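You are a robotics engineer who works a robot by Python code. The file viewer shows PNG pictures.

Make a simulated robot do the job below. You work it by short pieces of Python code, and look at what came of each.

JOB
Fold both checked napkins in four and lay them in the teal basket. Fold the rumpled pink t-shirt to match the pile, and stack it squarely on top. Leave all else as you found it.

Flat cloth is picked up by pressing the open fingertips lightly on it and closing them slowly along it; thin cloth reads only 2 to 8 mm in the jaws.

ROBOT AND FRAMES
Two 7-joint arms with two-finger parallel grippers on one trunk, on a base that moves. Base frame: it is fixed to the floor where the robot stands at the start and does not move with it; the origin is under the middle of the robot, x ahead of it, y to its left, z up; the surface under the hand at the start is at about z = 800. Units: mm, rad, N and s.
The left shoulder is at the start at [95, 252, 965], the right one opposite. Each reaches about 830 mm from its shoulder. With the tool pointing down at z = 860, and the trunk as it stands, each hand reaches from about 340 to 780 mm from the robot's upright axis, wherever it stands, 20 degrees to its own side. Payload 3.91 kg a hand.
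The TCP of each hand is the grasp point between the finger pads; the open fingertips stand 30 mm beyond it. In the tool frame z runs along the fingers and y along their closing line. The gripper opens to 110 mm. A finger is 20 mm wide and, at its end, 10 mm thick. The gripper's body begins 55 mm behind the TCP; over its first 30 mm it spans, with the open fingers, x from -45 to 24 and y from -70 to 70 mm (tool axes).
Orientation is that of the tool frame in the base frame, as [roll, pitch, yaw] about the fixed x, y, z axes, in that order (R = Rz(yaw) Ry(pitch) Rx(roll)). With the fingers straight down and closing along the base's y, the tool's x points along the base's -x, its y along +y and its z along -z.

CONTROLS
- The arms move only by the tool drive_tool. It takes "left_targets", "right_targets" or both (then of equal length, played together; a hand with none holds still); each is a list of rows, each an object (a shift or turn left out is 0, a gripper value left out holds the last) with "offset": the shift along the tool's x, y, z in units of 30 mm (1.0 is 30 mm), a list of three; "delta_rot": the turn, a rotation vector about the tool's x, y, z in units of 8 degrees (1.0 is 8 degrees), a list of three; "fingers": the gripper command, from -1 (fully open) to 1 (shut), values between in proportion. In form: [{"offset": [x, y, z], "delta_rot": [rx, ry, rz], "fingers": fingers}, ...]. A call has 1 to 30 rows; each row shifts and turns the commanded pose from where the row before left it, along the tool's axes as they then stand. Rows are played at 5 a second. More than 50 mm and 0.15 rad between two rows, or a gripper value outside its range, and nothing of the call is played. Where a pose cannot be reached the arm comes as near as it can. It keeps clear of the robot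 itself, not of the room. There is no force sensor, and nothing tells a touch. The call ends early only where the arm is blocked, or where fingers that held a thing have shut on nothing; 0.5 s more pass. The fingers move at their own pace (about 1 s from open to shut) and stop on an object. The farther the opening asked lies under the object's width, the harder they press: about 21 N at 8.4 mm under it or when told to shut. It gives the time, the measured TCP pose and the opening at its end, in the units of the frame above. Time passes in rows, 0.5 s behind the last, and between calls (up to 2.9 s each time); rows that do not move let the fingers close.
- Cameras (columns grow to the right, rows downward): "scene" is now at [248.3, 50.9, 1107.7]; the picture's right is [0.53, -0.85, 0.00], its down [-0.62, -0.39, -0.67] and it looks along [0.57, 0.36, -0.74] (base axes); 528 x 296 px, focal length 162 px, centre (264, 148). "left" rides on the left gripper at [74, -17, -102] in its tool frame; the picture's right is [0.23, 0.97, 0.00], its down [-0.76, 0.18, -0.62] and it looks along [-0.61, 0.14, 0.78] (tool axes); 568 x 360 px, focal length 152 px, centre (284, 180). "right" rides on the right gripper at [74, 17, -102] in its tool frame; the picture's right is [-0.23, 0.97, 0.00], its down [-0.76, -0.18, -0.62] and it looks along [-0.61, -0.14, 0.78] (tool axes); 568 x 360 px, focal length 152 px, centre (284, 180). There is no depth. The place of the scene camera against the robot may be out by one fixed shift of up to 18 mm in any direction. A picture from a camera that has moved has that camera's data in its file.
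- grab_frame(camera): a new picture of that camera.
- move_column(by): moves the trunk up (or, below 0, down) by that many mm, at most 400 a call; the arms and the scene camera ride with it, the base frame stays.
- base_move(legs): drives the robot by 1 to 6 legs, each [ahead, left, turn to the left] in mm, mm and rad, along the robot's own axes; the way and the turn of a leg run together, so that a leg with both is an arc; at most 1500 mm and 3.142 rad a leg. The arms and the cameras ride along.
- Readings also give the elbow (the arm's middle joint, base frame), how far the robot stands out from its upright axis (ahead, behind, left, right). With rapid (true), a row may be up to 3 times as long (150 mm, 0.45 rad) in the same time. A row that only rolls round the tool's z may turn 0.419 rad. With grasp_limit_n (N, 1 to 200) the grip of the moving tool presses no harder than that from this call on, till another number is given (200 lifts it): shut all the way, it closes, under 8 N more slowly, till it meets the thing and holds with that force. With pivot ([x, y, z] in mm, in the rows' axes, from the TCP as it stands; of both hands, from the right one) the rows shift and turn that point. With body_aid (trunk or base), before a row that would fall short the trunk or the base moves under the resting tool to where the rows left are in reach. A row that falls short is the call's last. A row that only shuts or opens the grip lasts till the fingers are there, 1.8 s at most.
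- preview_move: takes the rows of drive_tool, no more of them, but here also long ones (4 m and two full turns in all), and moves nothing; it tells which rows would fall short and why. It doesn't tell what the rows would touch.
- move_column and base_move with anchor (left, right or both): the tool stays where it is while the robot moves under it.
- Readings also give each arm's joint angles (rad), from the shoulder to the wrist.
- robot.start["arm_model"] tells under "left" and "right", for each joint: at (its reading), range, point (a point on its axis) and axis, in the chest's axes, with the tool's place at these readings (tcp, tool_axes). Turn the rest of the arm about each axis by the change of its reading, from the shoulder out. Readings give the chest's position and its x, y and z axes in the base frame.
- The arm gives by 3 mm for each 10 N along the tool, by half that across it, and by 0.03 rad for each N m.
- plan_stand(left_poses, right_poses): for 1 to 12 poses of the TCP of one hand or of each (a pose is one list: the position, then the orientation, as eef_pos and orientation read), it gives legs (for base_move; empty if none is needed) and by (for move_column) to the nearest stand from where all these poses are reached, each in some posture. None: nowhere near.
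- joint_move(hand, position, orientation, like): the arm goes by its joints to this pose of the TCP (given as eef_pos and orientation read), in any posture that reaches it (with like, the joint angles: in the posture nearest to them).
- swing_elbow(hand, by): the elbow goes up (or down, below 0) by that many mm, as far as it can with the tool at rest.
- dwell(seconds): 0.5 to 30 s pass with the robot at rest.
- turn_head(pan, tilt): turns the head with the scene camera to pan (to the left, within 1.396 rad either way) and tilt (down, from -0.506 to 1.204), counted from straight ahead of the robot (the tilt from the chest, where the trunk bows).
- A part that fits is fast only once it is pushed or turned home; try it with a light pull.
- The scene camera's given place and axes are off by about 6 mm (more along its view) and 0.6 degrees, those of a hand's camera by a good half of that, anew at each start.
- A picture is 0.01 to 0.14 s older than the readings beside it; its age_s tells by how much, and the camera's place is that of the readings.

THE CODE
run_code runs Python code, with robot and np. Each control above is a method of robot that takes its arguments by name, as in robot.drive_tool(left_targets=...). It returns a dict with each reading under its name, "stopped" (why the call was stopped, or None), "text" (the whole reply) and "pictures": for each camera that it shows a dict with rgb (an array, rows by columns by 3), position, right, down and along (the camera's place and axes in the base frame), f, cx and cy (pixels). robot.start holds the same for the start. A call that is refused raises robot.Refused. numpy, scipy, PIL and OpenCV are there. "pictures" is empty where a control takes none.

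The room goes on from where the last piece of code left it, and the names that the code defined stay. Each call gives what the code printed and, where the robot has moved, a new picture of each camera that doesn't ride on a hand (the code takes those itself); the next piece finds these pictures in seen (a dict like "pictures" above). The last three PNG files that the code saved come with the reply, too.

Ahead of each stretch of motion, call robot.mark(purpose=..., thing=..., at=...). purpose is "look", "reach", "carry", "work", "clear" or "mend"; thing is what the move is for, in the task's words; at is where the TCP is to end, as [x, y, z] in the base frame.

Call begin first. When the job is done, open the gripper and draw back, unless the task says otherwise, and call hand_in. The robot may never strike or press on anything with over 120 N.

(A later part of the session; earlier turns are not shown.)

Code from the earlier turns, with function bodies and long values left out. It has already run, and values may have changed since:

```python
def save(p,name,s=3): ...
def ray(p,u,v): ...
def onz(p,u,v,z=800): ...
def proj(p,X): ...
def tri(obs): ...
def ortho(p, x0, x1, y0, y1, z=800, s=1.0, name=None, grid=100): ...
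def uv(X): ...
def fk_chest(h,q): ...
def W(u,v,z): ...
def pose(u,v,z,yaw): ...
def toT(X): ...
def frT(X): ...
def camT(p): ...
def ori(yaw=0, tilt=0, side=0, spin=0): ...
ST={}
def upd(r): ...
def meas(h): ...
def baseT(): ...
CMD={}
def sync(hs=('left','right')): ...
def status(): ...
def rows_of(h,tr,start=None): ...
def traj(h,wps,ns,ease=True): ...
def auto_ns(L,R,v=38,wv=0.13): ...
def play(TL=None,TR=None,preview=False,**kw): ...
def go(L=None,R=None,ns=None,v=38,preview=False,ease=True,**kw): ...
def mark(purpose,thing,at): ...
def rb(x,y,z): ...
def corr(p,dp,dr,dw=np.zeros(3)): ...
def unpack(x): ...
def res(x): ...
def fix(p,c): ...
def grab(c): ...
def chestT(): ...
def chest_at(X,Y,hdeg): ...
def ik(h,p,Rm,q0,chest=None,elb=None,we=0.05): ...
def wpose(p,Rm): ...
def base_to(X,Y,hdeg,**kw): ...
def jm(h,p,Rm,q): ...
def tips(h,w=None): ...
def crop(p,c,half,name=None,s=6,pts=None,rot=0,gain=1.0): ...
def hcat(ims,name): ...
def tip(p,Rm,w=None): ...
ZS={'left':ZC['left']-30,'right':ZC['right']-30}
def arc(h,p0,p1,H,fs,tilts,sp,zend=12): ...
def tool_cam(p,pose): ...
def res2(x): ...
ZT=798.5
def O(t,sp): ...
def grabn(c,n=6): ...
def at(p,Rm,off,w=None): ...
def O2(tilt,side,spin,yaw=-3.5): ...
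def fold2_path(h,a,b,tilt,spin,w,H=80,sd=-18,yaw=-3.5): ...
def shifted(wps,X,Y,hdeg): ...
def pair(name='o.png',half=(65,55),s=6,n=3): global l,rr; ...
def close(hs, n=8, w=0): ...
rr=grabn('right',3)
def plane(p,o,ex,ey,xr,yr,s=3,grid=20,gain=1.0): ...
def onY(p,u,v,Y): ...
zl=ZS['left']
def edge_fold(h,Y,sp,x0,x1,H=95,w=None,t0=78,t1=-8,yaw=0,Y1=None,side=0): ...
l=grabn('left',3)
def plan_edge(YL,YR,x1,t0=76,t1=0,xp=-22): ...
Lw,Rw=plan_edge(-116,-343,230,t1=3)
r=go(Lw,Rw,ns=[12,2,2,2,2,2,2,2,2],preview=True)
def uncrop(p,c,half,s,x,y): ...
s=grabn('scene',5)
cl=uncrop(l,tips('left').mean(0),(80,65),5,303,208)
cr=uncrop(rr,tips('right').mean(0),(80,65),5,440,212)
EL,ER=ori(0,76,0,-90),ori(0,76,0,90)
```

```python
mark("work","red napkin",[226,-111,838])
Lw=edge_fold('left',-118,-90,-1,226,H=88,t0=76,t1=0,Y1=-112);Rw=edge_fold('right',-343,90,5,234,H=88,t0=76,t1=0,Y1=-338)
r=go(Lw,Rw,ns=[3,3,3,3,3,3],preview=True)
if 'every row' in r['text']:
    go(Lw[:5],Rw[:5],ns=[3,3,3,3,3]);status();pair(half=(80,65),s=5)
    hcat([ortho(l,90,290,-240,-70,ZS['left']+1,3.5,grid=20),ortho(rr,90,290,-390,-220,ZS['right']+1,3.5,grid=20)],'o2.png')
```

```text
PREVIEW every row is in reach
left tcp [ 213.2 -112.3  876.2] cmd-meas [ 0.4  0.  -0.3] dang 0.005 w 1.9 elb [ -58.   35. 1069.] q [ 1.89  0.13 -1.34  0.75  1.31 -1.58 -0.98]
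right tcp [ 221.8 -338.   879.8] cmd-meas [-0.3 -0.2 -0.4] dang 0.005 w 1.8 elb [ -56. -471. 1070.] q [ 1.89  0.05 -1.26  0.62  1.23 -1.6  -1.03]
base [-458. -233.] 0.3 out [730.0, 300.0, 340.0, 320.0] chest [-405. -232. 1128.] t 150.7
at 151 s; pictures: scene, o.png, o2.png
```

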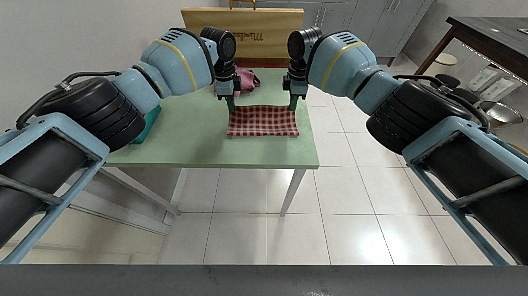

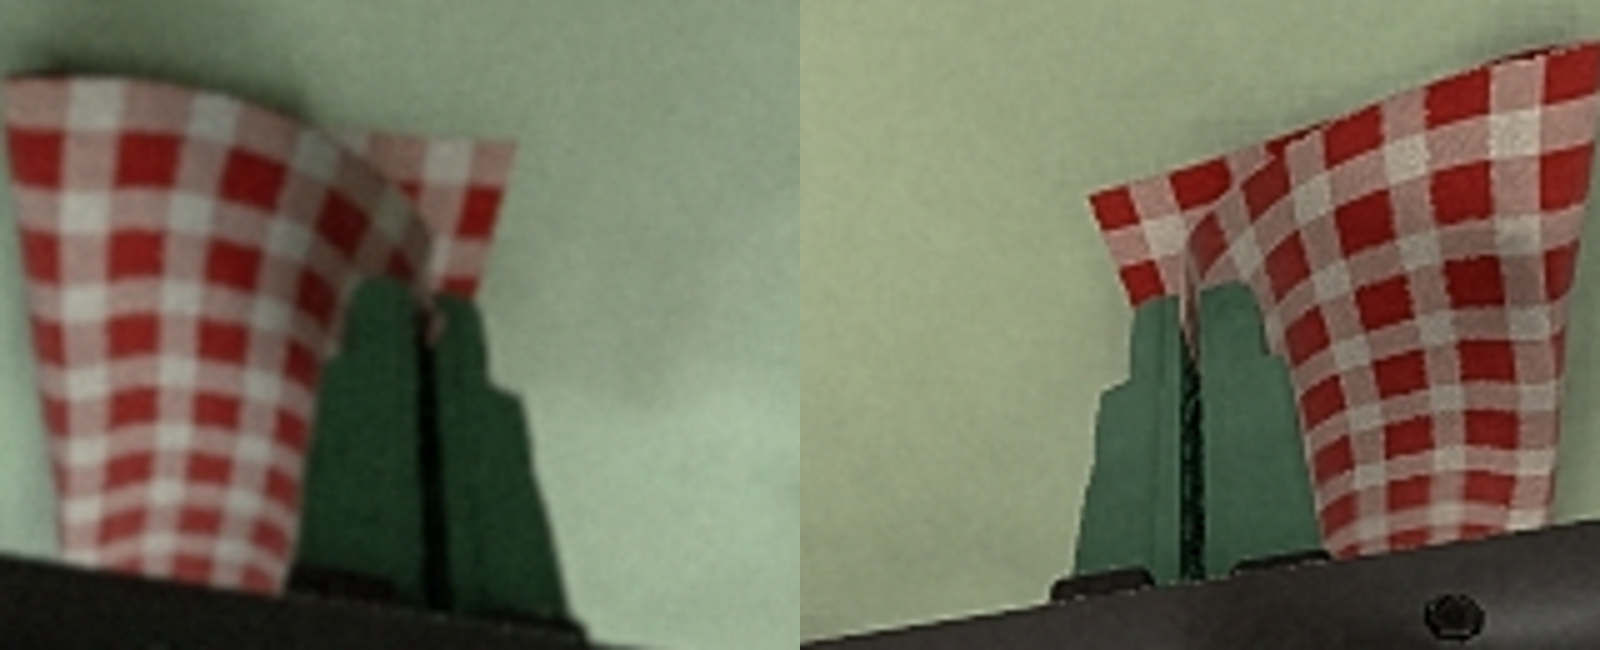

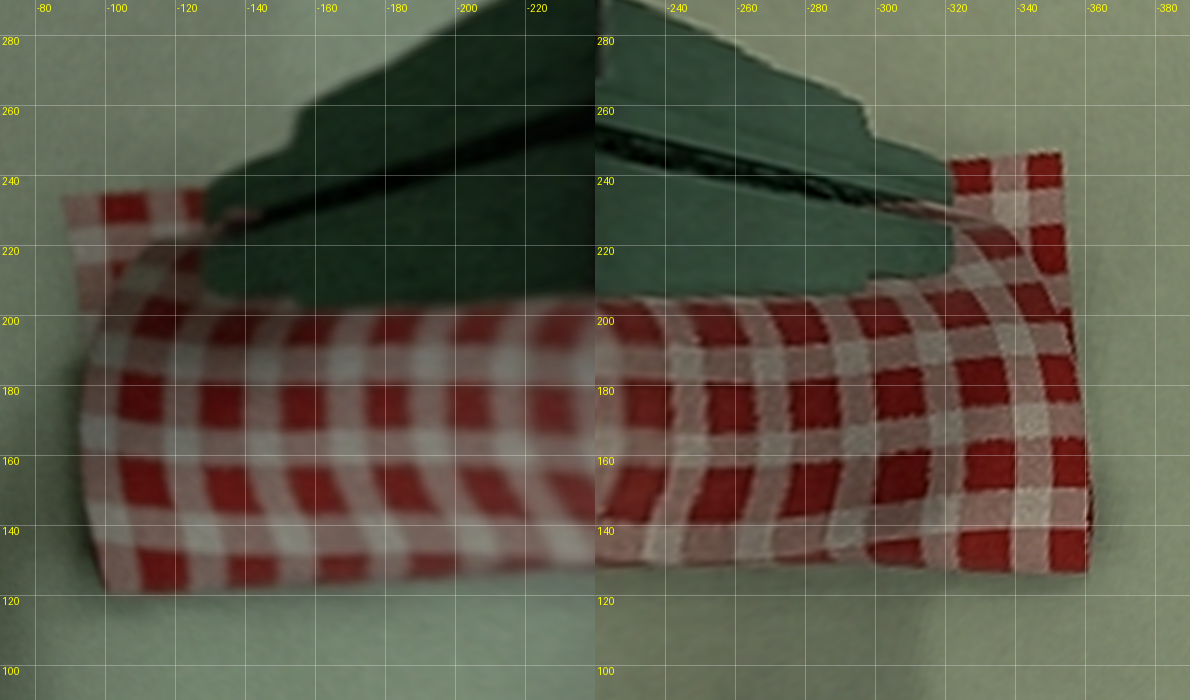

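```python
mark("mend","red napkin",[218,-108,838])
def T(h,x,y,z,R_,w=None):return tip([x,y,ZS[h]+z],R_,w)
Lw=[T('left',165,-113,95,ori(0,8,0,-90)),T('left',106,-114,122,ori(0,15,0,-90)),T('left',150,-111,80,ori(0,5,0,-90)),T('left',190,-108,42,ori(0,0,0,-90))]
Rw=[T('right',175,-340,95,ori(0,8,0,90)),T('right',117,-341,122,ori(0,15,0,90)),T('right',161,-339,80,ori(0,5,0,90)),T('right',201,-338,42,ori(0,0,0,90))]
go(Lw,Rw,ns=[3,3,3,3]);status();pair(half=(80,65),s=5)
hcat([ortho(l,90,290,-240,-70,ZS['left']+1,3.5,grid=20),ortho(rr,90,290,-390,-220,ZS['right']+1,3.5,grid=20)],'o.png')
```

```text
left tcp [ 189.7 -108.8  869.6] cmd-meas [ 0.3  0.8 -0.2] dang 0.003 w 1.9 elb [ -62.   68. 1058.] q [ 1.86  0.23 -1.35  0.96  1.31 -1.6  -0.87]
right tcp [ 201.3 -337.6  872.3] cmd-meas [-0.3 -0.4  0.6] dang 0.003 w 1.8 elb [ -59. -503. 1056.] q [ 1.85  0.14 -1.27  0.84  1.24 -1.62 -0.91]
base [-458. -233.] 0.3 out [710.0, 300.0, 380.0, 350.0] chest [-405. -232. 1128.] t 153.7
at 154 s; pictures: scene, o.png
```

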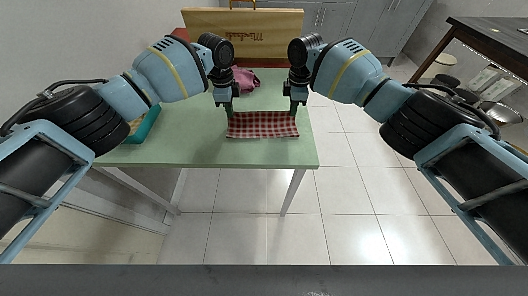

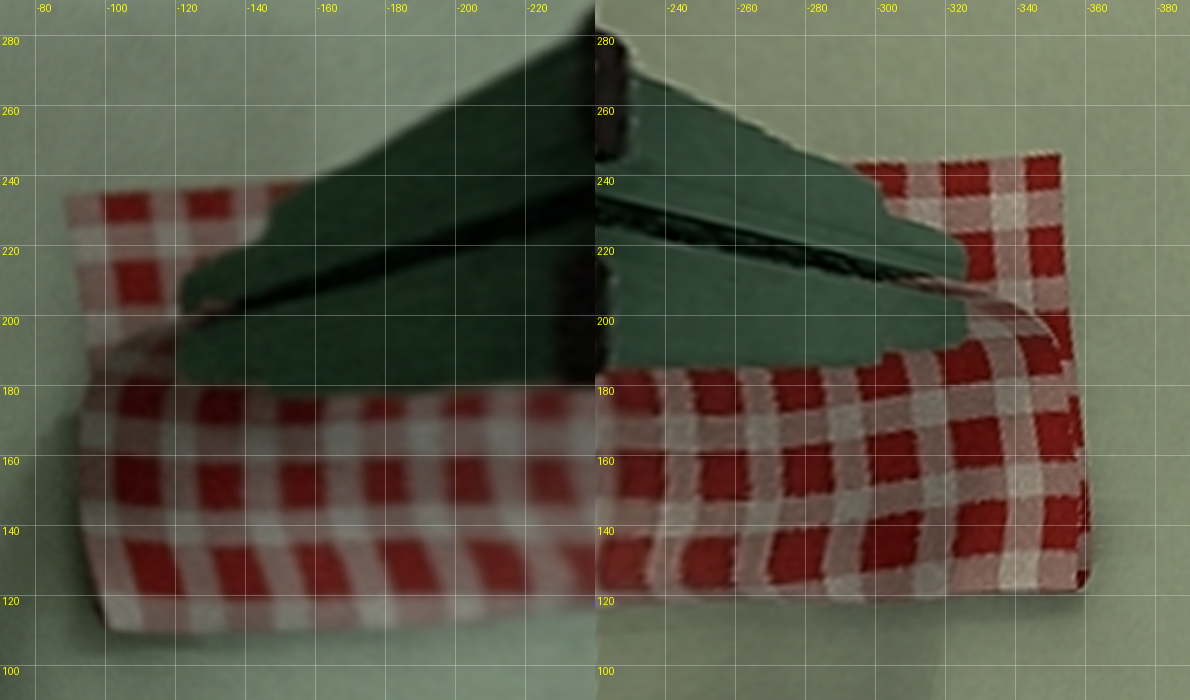

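```python
mark("work","red napkin",[218,-107,838])
go([T('left',217,-107,10,ori(0,0,0,-90))],[T('right',229,-338,10,ori(0,0,0,90))],ns=[3])
mark("clear","red napkin",[235,-107,880])
Lw=[T('left',223,-107,9,ori(0,0,0,-90),14),T('left',247,-107,8,ori(0,4,0,-90),14),T('left',240,-110,60,ori(0,6,0,-90),40)]
Rw=[T('right',235,-338,9,ori(0,2,0,90),14),T('right',258,-338,8,ori(0,7,0,90),14),T('right',235,-350,65,ori(0,8,0,90),40)]
r=go(Lw,Rw,ns=[2,3,3],preview=True)
if 'every row' in r['text']:
    go(Lw,Rw,ns=[2,3,3]);status();pair(half=(80,65),s=5);s=grabn('scene',3)
    hcat([ortho(l,90,290,-240,-70,ZS['left']+2,3,grid=20),ortho(rr,90,290,-390,-220,ZS['right']+2,3,grid=20),ortho(s,90,290,-390,-70,ZT+2,2,grid=20)],'o.png')
```

```text
PREVIEW every row is in reach
left tcp [ 236.9 -109.9  886.9] cmd-meas [-0.  -0.1  0.3] dang 0.004 w 39.7 elb [ -57.   34. 1079.] q [ 1.92  0.13 -1.38  0.72  1.29 -1.49 -0.99]
right tcp [ 230.9 -349.5  895.4] cmd-meas [-0.1 -0.5  0.2] dang 0.002 w 40.4 elb [ -57. -513. 1072.] q [ 1.9   0.18 -1.3   0.86  1.2  -1.53 -0.92]
base [-458. -233.] 0.3 out [740.0, 300.0, 340.0, 360.0] chest [-405. -232. 1129.] t 157.3
at 157 s; pictures: scene, o.png
```

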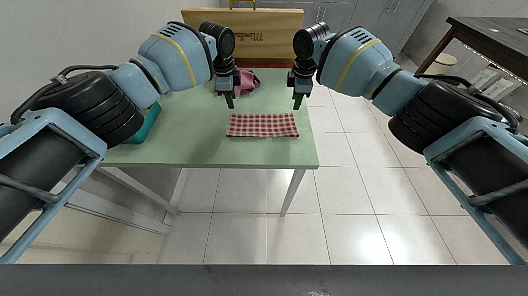

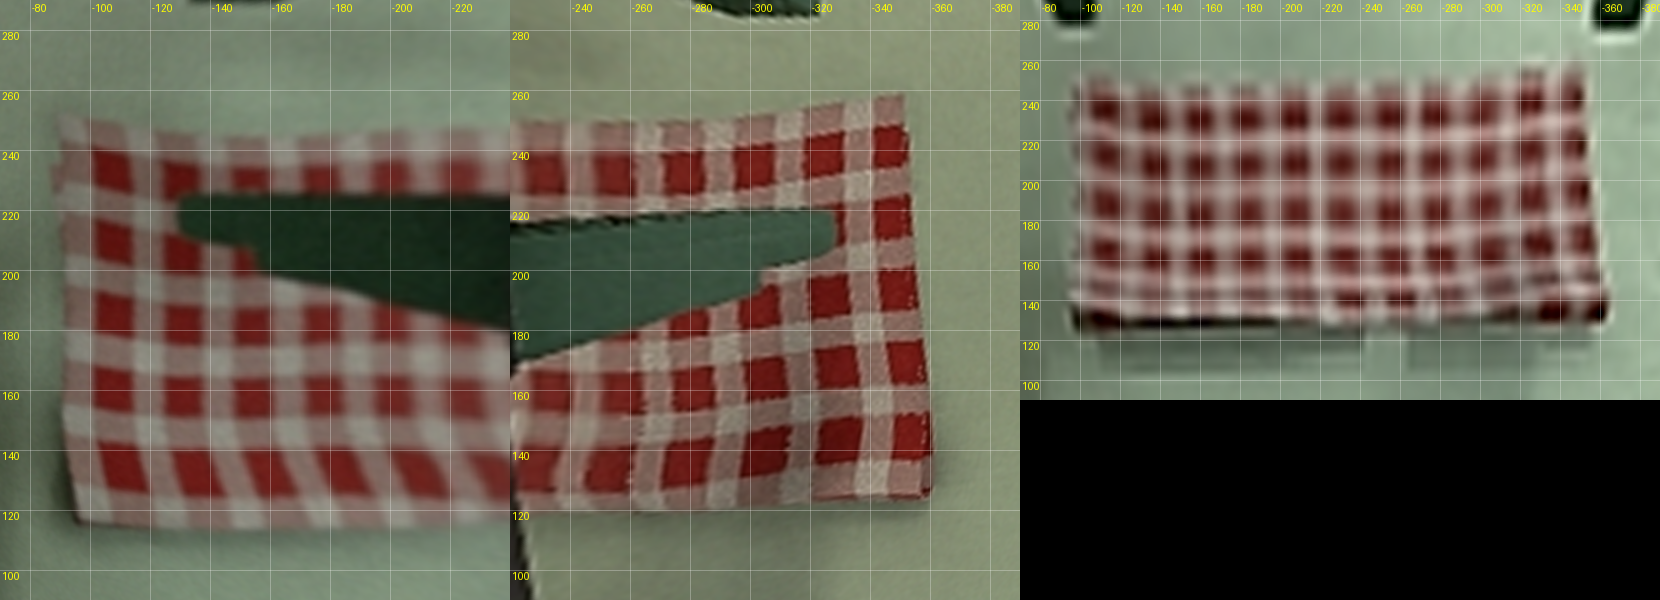

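```python
mark("reach","red napkin",[186,-226,826])
Lw=[T('left',205,-180,55,ori(0,3,0,-45),80),T('left',186,-226,20,ori(0,0,0,2),110),T('left',186,-226,-1.5,ori(0,0,0,2),110)]
Rw=[T('right',150,-420,75,ori(0,10,0,90),44),T('right',70,-450,80,ori(0,25,0,90),44),T('right',60,-450,80,ori(0,27,0,90),44)]
L2=[T('left',165,-226,-1.8,ori(0,0,0,-70)),T('left',150,-226,-1.8,ori(0,0,0,-91.5)),T('left',120,-226,-1.8,ori(0,0,0,-91.5))]
r=go(Lw+L2,Rw+[(None,)]*3,ns=[6,6,2,8,3,3],preview=True)
if 'every row' in r['text']:
    go(Lw,Rw,ns=[6,6,2]);status()
    if CMD['left'][0][2]-meas('left')[0][2]<-0.8:
        mark("work","red napkin",[120,-226,826]);go(L2,ns=[11,4,3]);status()
    s=grabn('scene',3);l=grabn('left',3);hcat([ortho(s,-50,290,-400,-60,ZT,2.2,grid=20),ortho(l,-50,290,-400,-60,zl,2.2,grid=20)],'o.png')
```

```text
PREVIEW every row is in reach
left tcp [ 185.9 -226.3  829.2] cmd-meas [ 0.1  0.3 -3.3] dang 0.014 w 109.7 elb [ -72.  -60. 1048.] q [ 1.82 -0.16 -1.3   0.54  1.17 -1.52  0.7 ]
right tcp [  46.  -450.3  907. ] cmd-meas [0.4 0.3 0.6] dang 0.003 w 43.4 elb [-171. -728. 1045.] q [ 1.7   0.91 -1.28  2.18  0.94 -1.52 -0.36]
base [-458. -233.] 0.3 out [690.0, 300.0, 320.0, 570.0] chest [-405. -233. 1129.] t 160.5
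left tcp [ 121.  -226.7  827.9] cmd-meas [-1.   0.7 -2.3] dang 0.006 w 109.8 elb [ -66.   20. 1030.] q [ 1.78  0.09 -1.42  1.12  1.26 -1.56 -0.58]
right tcp [  46.  -449.8  907.6] cmd-meas [ 0.4 -0.2  0. ] dang 0.003 w 43.4 elb [-170. -728. 1045.] q [ 1.7   0.91 -1.28  2.18  0.94 -1.53 -0.36]
base [-458. -233.] 0.3 out [650.0, 300.0, 320.0, 570.0] chest [-405. -232. 1128.] t 164.6
at 165 s; pictures: scene, o.png
```

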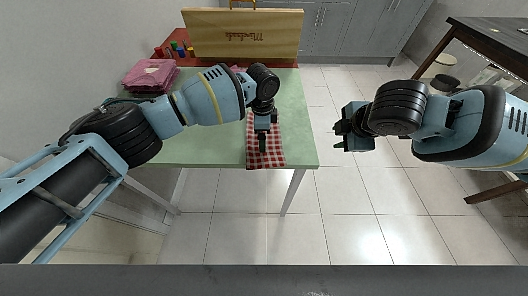

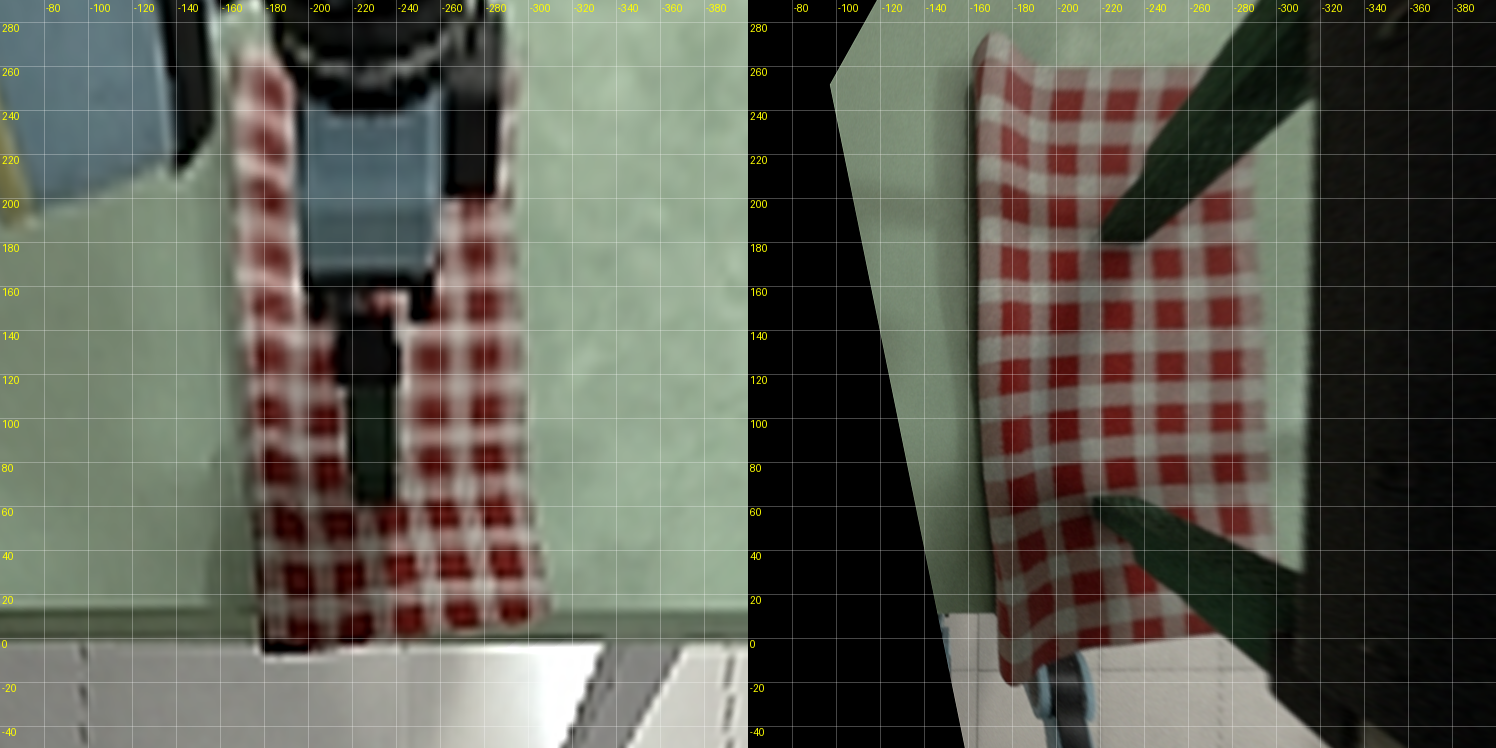

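```python
go([T('left',113,-228,-1.5,ori(0,0,0,-97)),T('left',113,-228,10,ori(0,0,0,-97))],ns=[3,1])
mark("reach","red napkin",[-45,-180,805])
go([T('left',80,-150,70,ori(0,20,-3,-92),50)],ns=[4]);status()
s=grabn('scene',4);l=grabn('left',3);hcat([ortho(s,-50,290,-400,-60,ZT,2.2,grid=20),ortho(l,-50,290,-400,-60,zl,2.2,grid=20)],'o.png')
def edge_fold2(h,Y0,Y1,sp,x0,x1,t0=76,t1=0,side=0,w=None,extra=6):
    g=(x0+x1)/2;r=(x1-x0)/2;o=[]
    for x,z,k in[(x0+8,22,.05),(x0+.45*r,.55*r,.35),(g-4,r+extra-4,.75),(g+.38*r,.62*r+extra+2,.92),(g+.74*r,.26*r+extra+6,1),(x1,10,1)]:
        f=(x-x0)/(x1-x0);o.append(T(h,x,Y0+(Y1-Y0)*f,z,ori(0,t0+(t1-t0)*k,side,sp),w))
    return o
def plan2(YL,YR,x1,sd):
    Lw=[tip([-22,YL,815],ori(0,66,-sd,-90),50),tip([-16,YL,797],ori(0,76,-sd,-90)),tip([12,YL,796],ori(0,76,-sd,-90))]+edge_fold2('left',YL,YL,-90,6,x1,side=-sd)
    Rw=[tip([-22,YR,818],ori(0,66,sd,90),50),tip([-16,YR,800],ori(0,76,sd,90)),tip([12,YR,799],ori(0,76,sd,90))]+edge_fold2('right',YR,YR,90,6,x1,side=sd)
    return Lw,Rw
Lw,Rw=plan2(-182,-280,235,9);r=go(Lw,Rw,ns=[10,2,2,2,2,2,2,2,2],preview=True)
```

```text
left tcp [  69.5 -148.4  896. ] cmd-meas [ 0.3 -0.  -0.4] dang 0.003 w 50.5 elb [ -90.  155. 1049.] q [ 1.82  0.5  -1.41  1.88  1.05 -1.54 -0.27]
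right tcp [  46.3 -450.   907.3] cmd-meas [0.1 0.  0.3] dang 0.003 w 43.4 elb [-170. -728. 1045.] q [ 1.7   0.91 -1.28  2.18  0.94 -1.53 -0.36]
base [-458. -233.] 0.3 out [570.0, 300.0, 450.0, 570.0] chest [-405. -233. 1128.] t 167.1
PREVIEW left hand would fall short: row 26 (row 26: the arm is stretched; short by 12.0 mm and 0.0 rad; the last pose is in reach with the trunk moved by -50.0 mm; with body_aid the robot looks for a place from which the rows are in reach)
right hand would fall short: row 26 (row 26: the arm is stretched; short by 10.0 mm and 0.0 rad; the last pose is in reach with the trunk moved by -50.0 mm; with body_aid the robot looks for a place from which the rows are in reach)
at 167 s; pictures: scene, o.png
```

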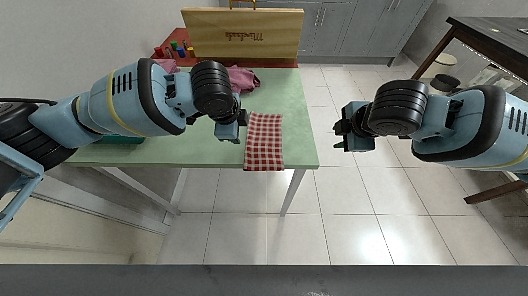

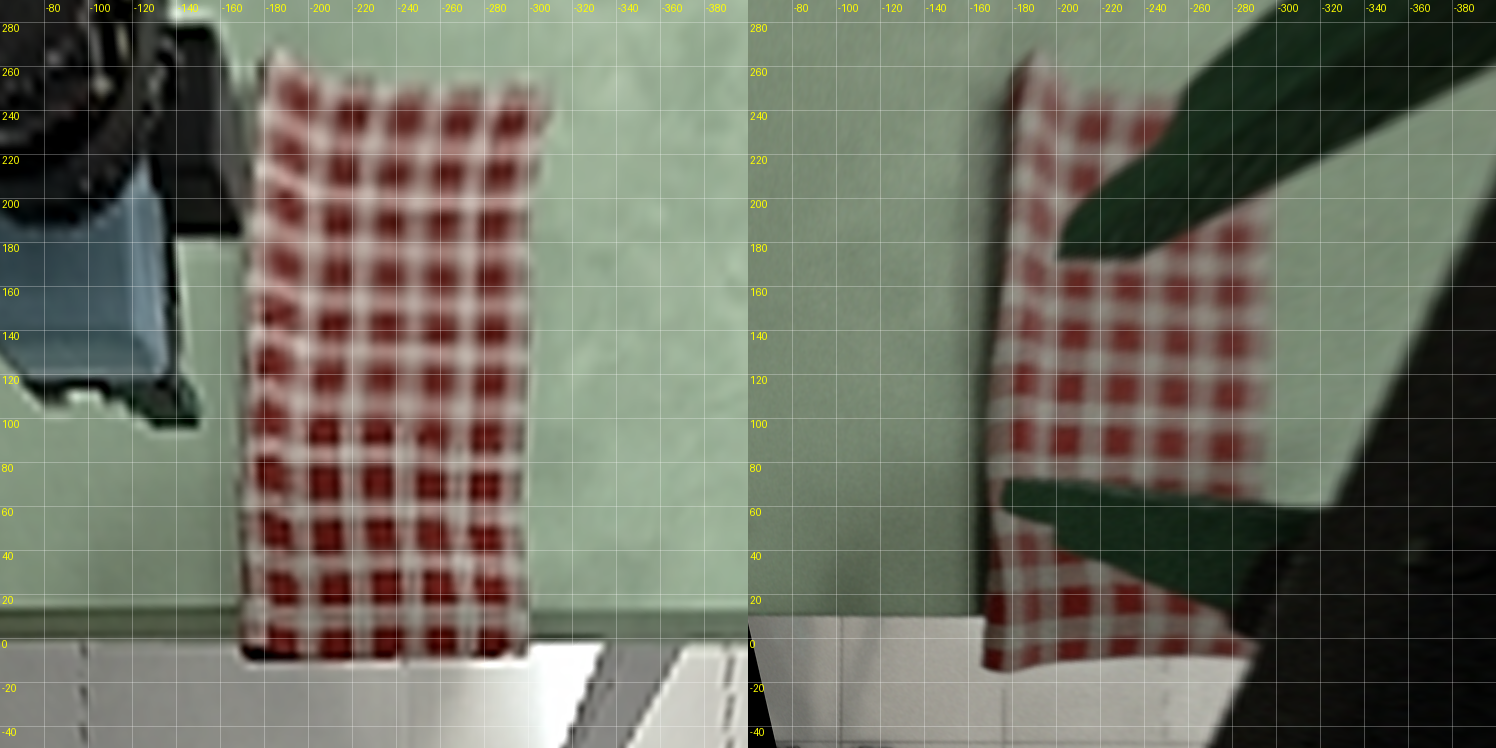

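```python
sd=9;YL,YR=-184,-281
Lw,Rw=plan2(YL,YR,231,sd)
FL=edge_fold2('left',YL,-195,-90,6,231,t1=12,side=-sd);FR=edge_fold2('right',YR,-292,90,6,231,t1=12,side=sd)
SL=[T('left',238,-195,10,ori(0,14,-sd,-90),16),T('left',258,-196,9,ori(0,20,-sd,-90),16)];SR=[T('right',238,-292,10,ori(0,14,sd,90),16),T('right',258,-293,9,ori(0,20,sd,90),16)]
r=go(Lw[:3]+FL+SL,Rw[:3]+FR+SR,ns=[9,2,2,2,2,2,2,2,2,2,2],preview=True)
if 'every row' in r['text']:
    go(Lw[:3],Rw[:3],ns=[9,2,3]);status();pair(half=(80,65),s=5)
```

```text
PREVIEW every row is in reach
left tcp [ -16.3 -179.1  803.5] cmd-meas [-0.5 -0.2 -0.3] dang 0.003 w 50.5 elb [-128.  135.  944.] q [ 1.52  0.43 -2.01  2.1  -0.52 -1.66  0.31]
right tcp [ -16.3 -285.5  805.5] cmd-meas [-0.4 -0.2  0.7] dang 0.004 w 49.4 elb [-160. -615.  911.] q [ 1.35  0.49 -1.82  2.11 -0.61 -1.57  0.16]
base [-458. -233.] 0.3 out [480.0, 300.0, 440.0, 450.0] chest [-405. -232. 1128.] t 170.3
at 170 s; pictures: scene, o.png
```

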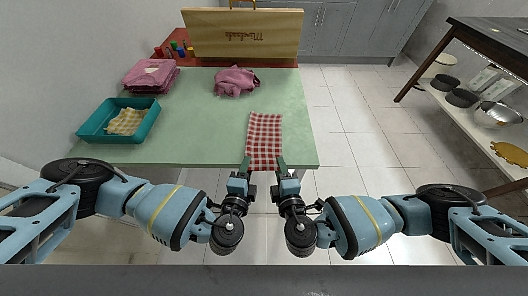

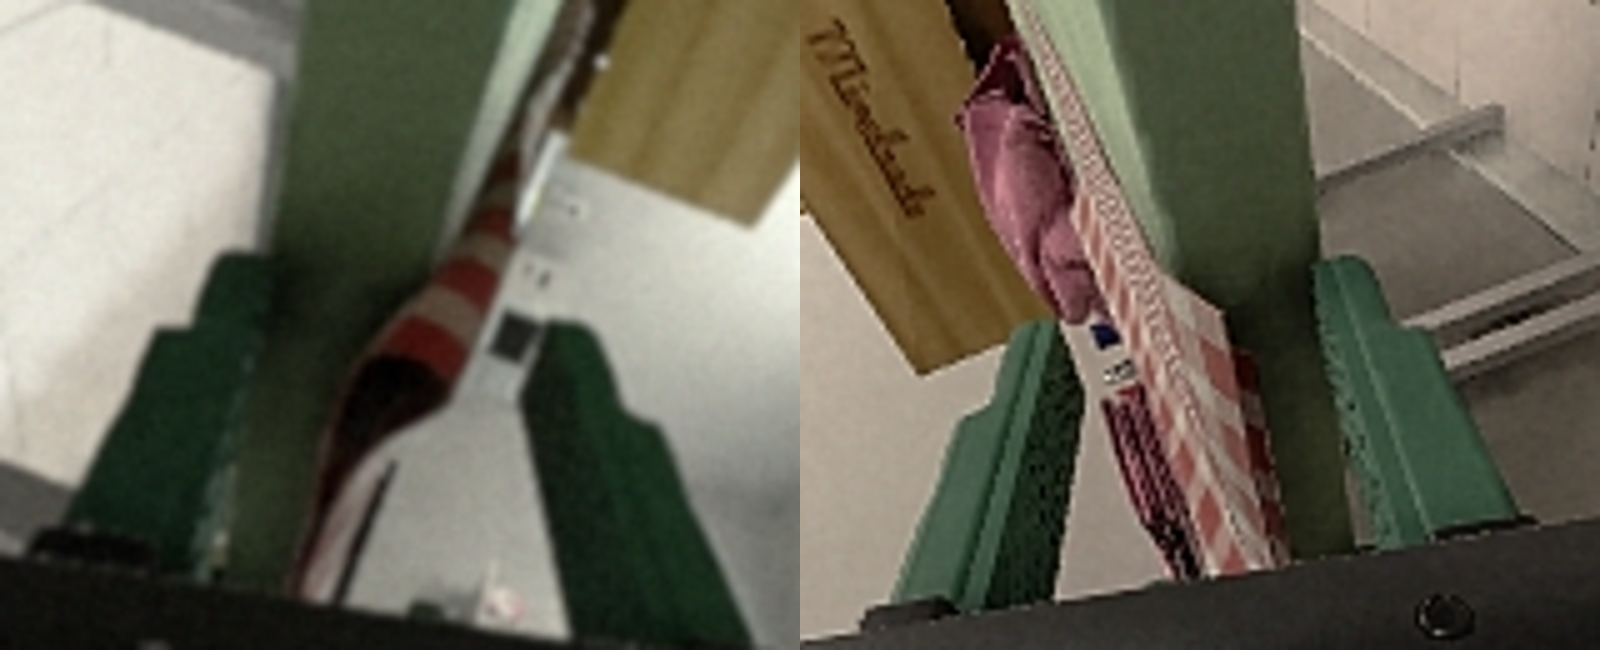

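```python
go([tip([7,YL,799],ori(0,76,-sd,-90),0)],[tip([7,YR+3,801],ori(0,76,sd,90),0)],ns=[6],ease=False);status()
mark("work","red napkin",[231,-195,838])
FR=edge_fold2('right',YR+3,-289,90,6,231,t1=12,side=sd)
if min(ST['left_grip_width'],ST['right_grip_width'])>1:
    go(FL[:5],FR[:5],ns=[2,4,4,3,3]);status();pair('o1.png',half=(80,65),s=5)
    hcat([ortho(l,90,290,-320,-150,ZS['left']+3,3.5,grid=20),ortho(rr,90,290,-340,-170,ZS['right']+3,3.5,grid=20)],'o.png')
```

```text
left tcp [ -21.2 -178.9  806.9] cmd-meas [-0.5 -0.4 -0.7] dang 0.003 w 2.3 elb [-128.  136.  944.] q [ 1.51  0.43 -2.01  2.12 -0.53 -1.67  0.3 ]
right tcp [ -21.5 -282.9  808.2] cmd-meas [-0.2  0.2 -0. ] dang 0.003 w 2.2 elb [-158. -613.  911.] q [ 1.35  0.48 -1.83  2.12 -0.61 -1.6   0.16]
base [-458. -233.] 0.3 out [470.0, 300.0, 440.0, 450.0] chest [-405. -232. 1129.] t 171.7
left tcp [ 195.  -188.8  868.3] cmd-meas [ 0.6 -0.  -0.7] dang 0.005 w 2.3 elb [ -63.   60. 1054.] q [ 1.86  0.21 -1.41  1.11  1.27 -1.33 -0.7 ]
right tcp [ 195.6 -291.9  870.6] cmd-meas [-0.1 -0.4  0.5] dang 0.007 w 2.2 elb [ -69. -532. 1027.] q [ 1.75  0.23 -1.21  1.15  1.12 -1.44 -0.75]
base [-458. -233.] 0.3 out [690.0, 300.0, 370.0, 380.0] chest [-405. -232. 1128.] t 175.3
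at 175 s; pictures: scene, o1.png, o.png
```

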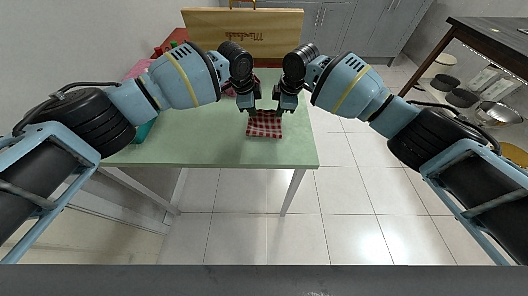

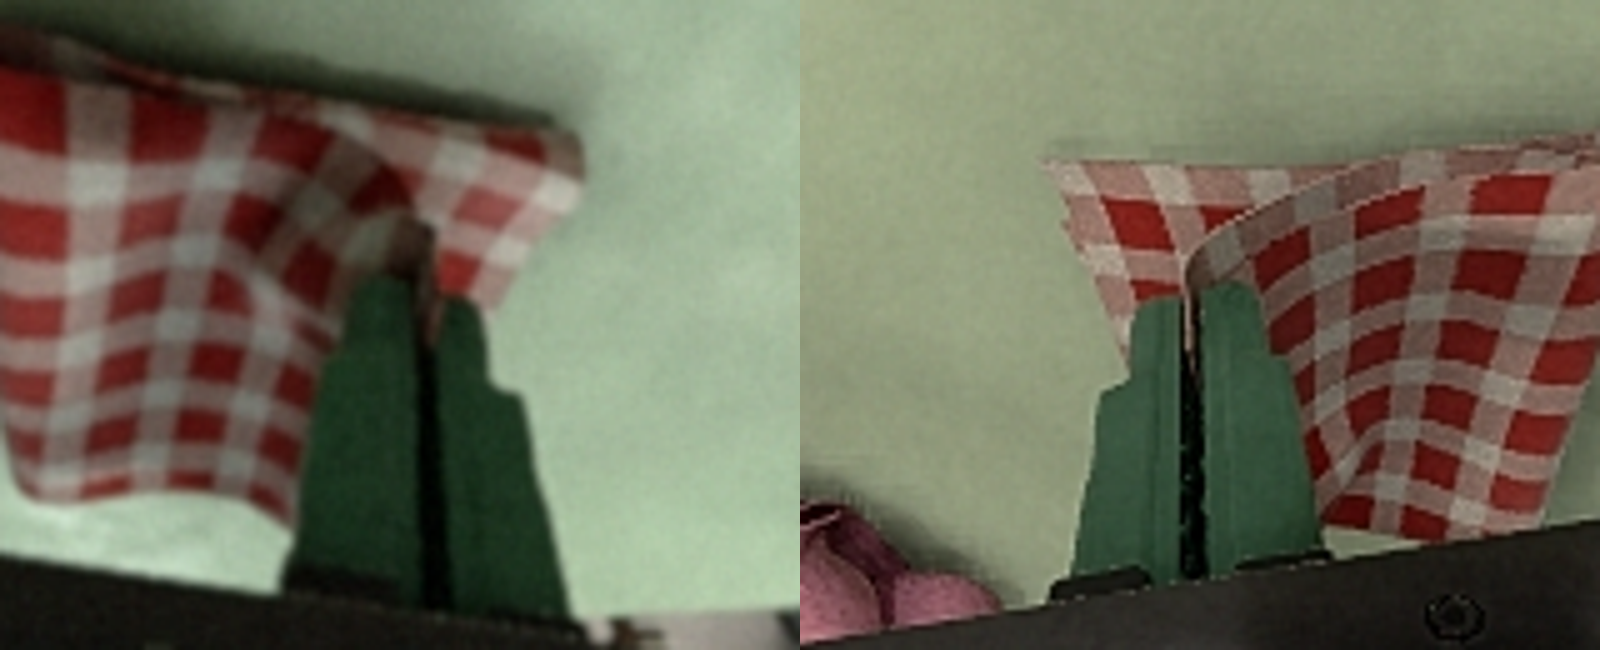

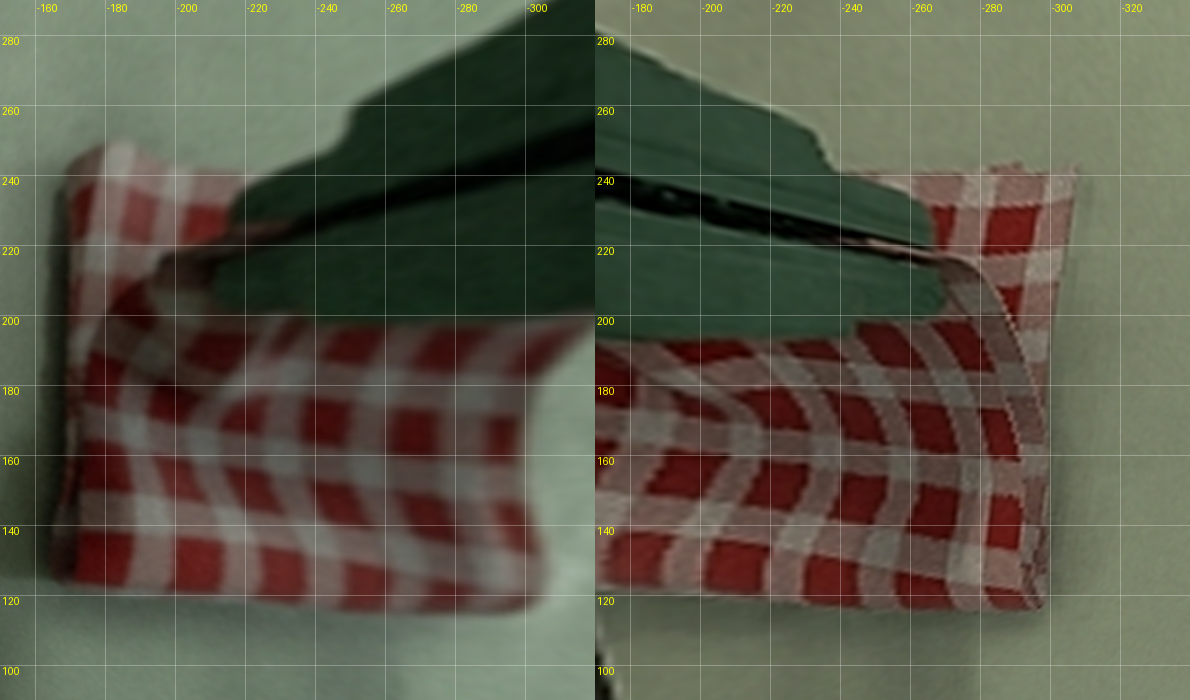

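```python
OL=lambda t:ori(0,t,-sd,-90);OR=lambda t:ori(0,t,sd,90)
go([T('left',225,-191,14,OL(12))],[T('right',225,-286,12,OR(12))],ns=[3])
mark("clear","red napkin",[230,-180,890])
SL=[T('left',232,-191,15,OL(14),16),T('left',255,-191,15,OL(20),16),T('left',235,-185,65,OL(15),30)]
SR=[T('right',232,-286,12,OR(14),16),T('right',255,-286,12,OR(20),16),T('right',225,-330,70,OR(15),30)]
go(SL,SR,ns=[2,3,3]);status();pair('o1.png',half=(80,65),s=5)
hcat([ortho(l,90,290,-320,-150,ZS['left']+5,3.5,grid=20),ortho(rr,90,290,-340,-150,ZS['right']+5,3.5,grid=20)],'o.png')
```

```text
left tcp [ 227.6 -180.5  891.8] cmd-meas [-0.3  0.2 -0.8] dang 0.004 w 30.4 elb [ -58.   47. 1071.] q [ 1.9   0.17 -1.4   0.98  1.28 -1.3  -0.79]
right tcp [ 217.5 -334.7  899.2] cmd-meas [-0.1 -0.   0.3] dang 0.002 w 30.0 elb [ -69. -556. 1043.] q [ 1.8   0.3  -1.19  1.15  1.14 -1.43 -0.82]
base [-458. -233.] 0.3 out [720.0, 300.0, 350.0, 400.0] chest [-405. -232. 1128.] t 178.7
at 179 s; pictures: scene, o1.png, o.png
```

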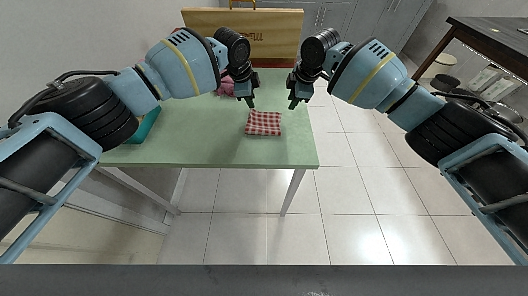

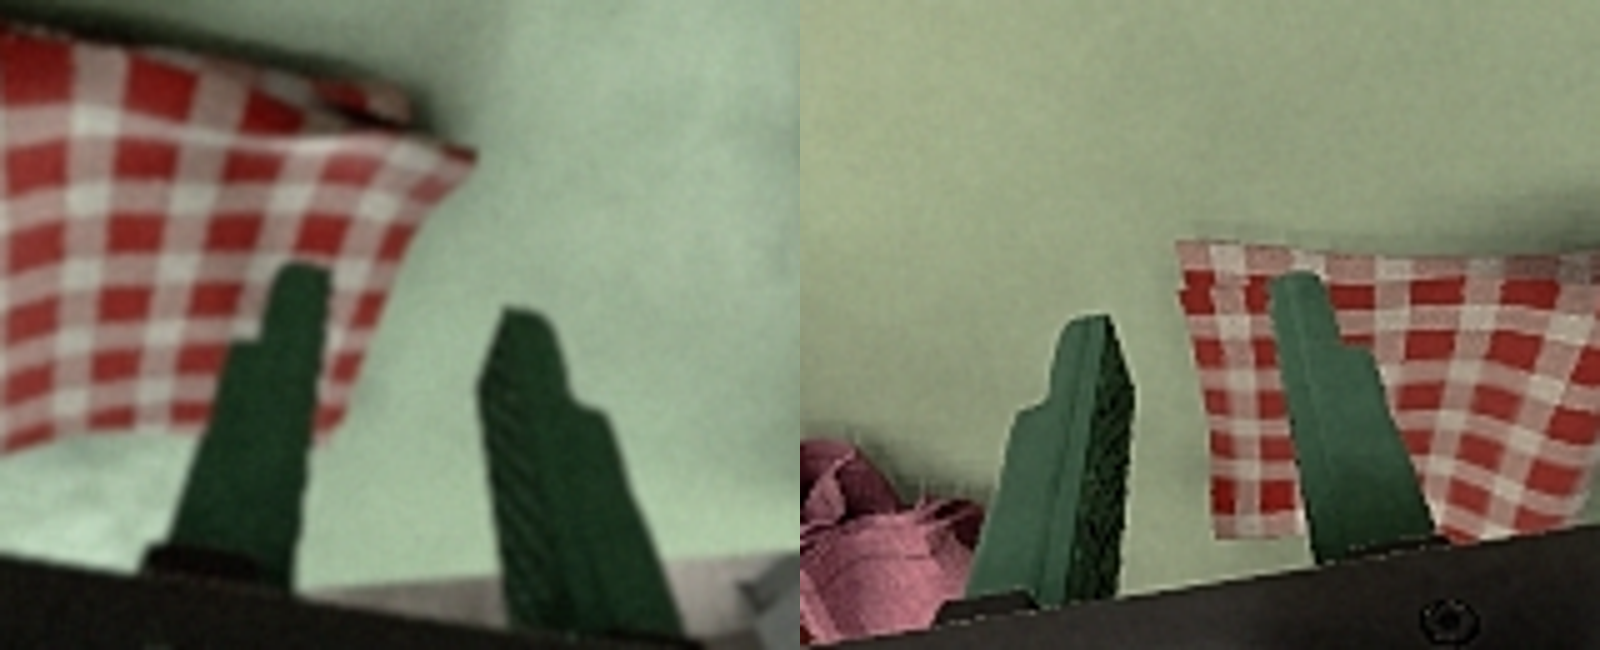

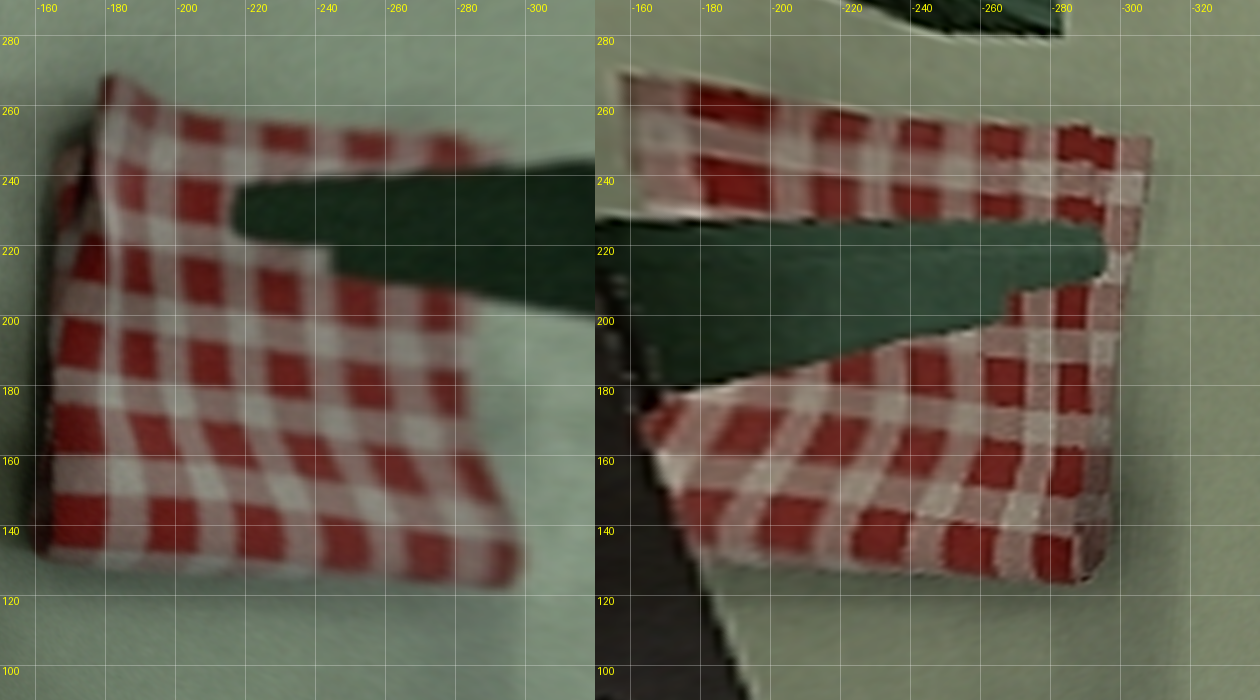

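```python
mark("reach","red napkin",[196,-235,830])
Rw=[T('right',200,-240,35,ori(0,0,0,90),46),T('right',198,-235,0,ori(0,0,0,90),46)]
R2=[T('right',140,-325,-0.5,ori(0,0,0,92)),T('right',64,-335,-0.5,ori(0,0,0,92.5))]
Lw=[T('left',195,-60,100,ori(0,8,0,-55),40),T('left',180,0,110,ori(0,5,0,-35),40)]
r=go(Lw+[(None,)]*2,Rw+R2,ns=[5,3,5,5],preview=True)
if 'every row' in r['text']:
    go(Lw,Rw,ns=[5,3]);status()
    if CMD['right'][0][2]-meas('right')[0][2]<-0.7:
        mark("work","red napkin",[64,-335,830]);go(None,R2,ns=[5,5]);status()
    s=grabn('scene',3);rr=grabn('right',3);hcat([ortho(s,-50,200,-440,-220,ZT,2.5,grid=20),ortho(rr,-50,200,-440,-220,ZS['right']+5,2.5,grid=20)],'o.png')
```

```text
PREVIEW every row is in reach
left tcp [ 1.774e+02 -1.000e-01  9.376e+02] cmd-meas [-0.   0.1 -0.3] dang 0.005 w 38.3 elb [ -92.  173. 1088.] q [ 1.94  0.56 -1.32  1.28  1.35 -1.64  0.08]
right tcp [ 198.3 -235.3  833.3] cmd-meas [-0.3  0.3 -2.4] dang 0.006 w 46.0 elb [ -78. -366. 1064.] q [ 1.86 -0.27 -1.25  0.27  1.15 -1.47 -1.04]
base [-458. -233.] 0.3 out [710.0, 300.0, 480.0, 320.0] chest [-405. -232. 1128.] t 181.3
left tcp [1.784e+02 2.000e-01 9.375e+02] cmd-meas [-1.  -0.2 -0.2] dang 0.005 w 38.3 elb [ -92.  173. 1093.] q [ 1.96  0.56 -1.35  1.28  1.38 -1.62  0.08]
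right tcp [  65.6 -334.5  831.9] cmd-meas [-1.6 -0.5 -1.5] dang 0.003 w 46.1 elb [ -97. -596.  996.] q [ 1.64  0.43 -1.27  1.62  1.18 -1.69 -0.51]
base [-458. -233.] 0.3 out [680.0, 300.0, 480.0, 440.0] chest [-405. -232. 1128.] t 183.8
at 184 s; pictures: scene, o.png
```

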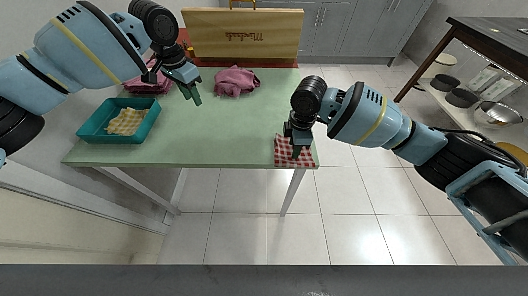

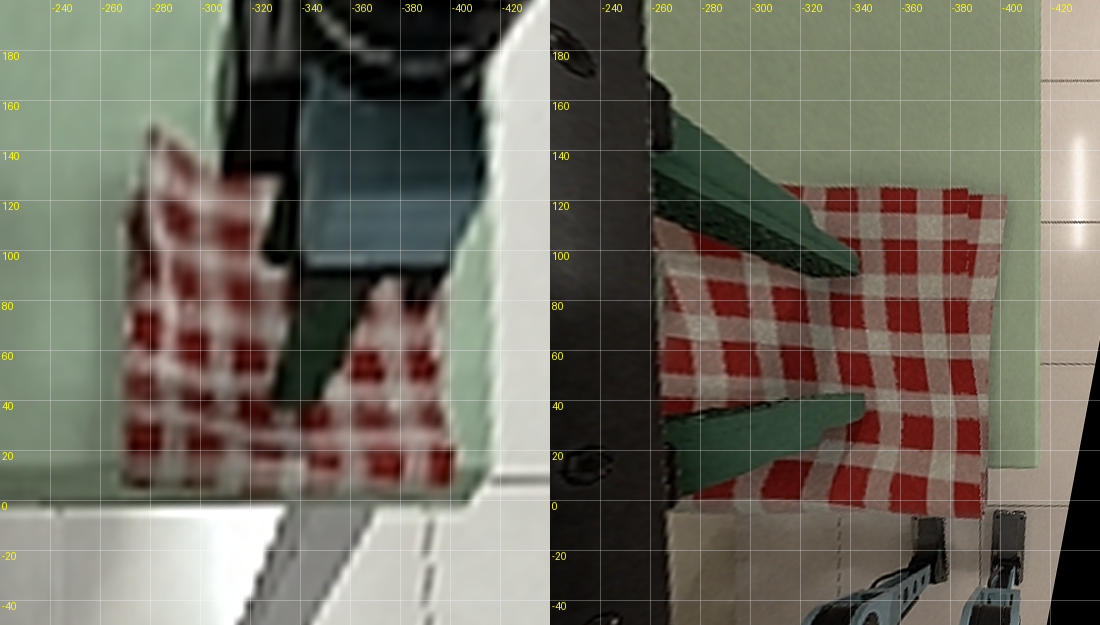

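```python
go(None,[T('right',54,-335,-0.5,ori(0,0,0,92.5)),T('right',54,-338,20,ori(0,0,0,92.5))],ns=[1,2])
mark("mend","yellow napkin",[185,245,900])
go(None,[T('right',110,-440,90,ori(0,5,0,90),50)],ns=[4])
base_to(-330,-305,0,anchor='both')
Lw=[T('left',185,170,100,ori(0,0,5,-10),40),T('left',175,262,75,ori(0,0,5,0),44)]
r=go(Lw,preview=True)
if 'every row' in r['text']:
    go(Lw);status();l=grabn('left',6);s=grabn('scene',5)
    hcat([crop(l,[177,290,810],(90,70),s=5,gain=1.6),ortho(l,80,290,190,390,zl+7,3.3,grid=20)],'o.png');crop(s,[177,290,810],(50,30),'s.png',s=10,gain=1.3)
```

```text
base stop: None
PREVIEW every row is in reach
left tcp [174.9 260.  901.8] cmd-meas [ 0.1 -0.6  0.5] dang 0.003 w 43.0 elb [-134.  254. 1091.] q [ 1.77  1.27 -1.27  1.41  1.4  -1.59  0.13]
right tcp [ 106.6 -442.1  920.4] cmd-meas [-0.3 -0.7  0. ] dang 0.000 w 49.0 elb [  11. -729. 1026.] q [ 1.7   0.61 -1.18  2.1   1.3  -1.84 -0.19]
base [-328. -310.] -0.2 out [550.0, 300.0, 630.0, 490.0] chest [-278. -306. 1128.] t 191.5
at 191 s; pictures: scene, o.png, s.png
```

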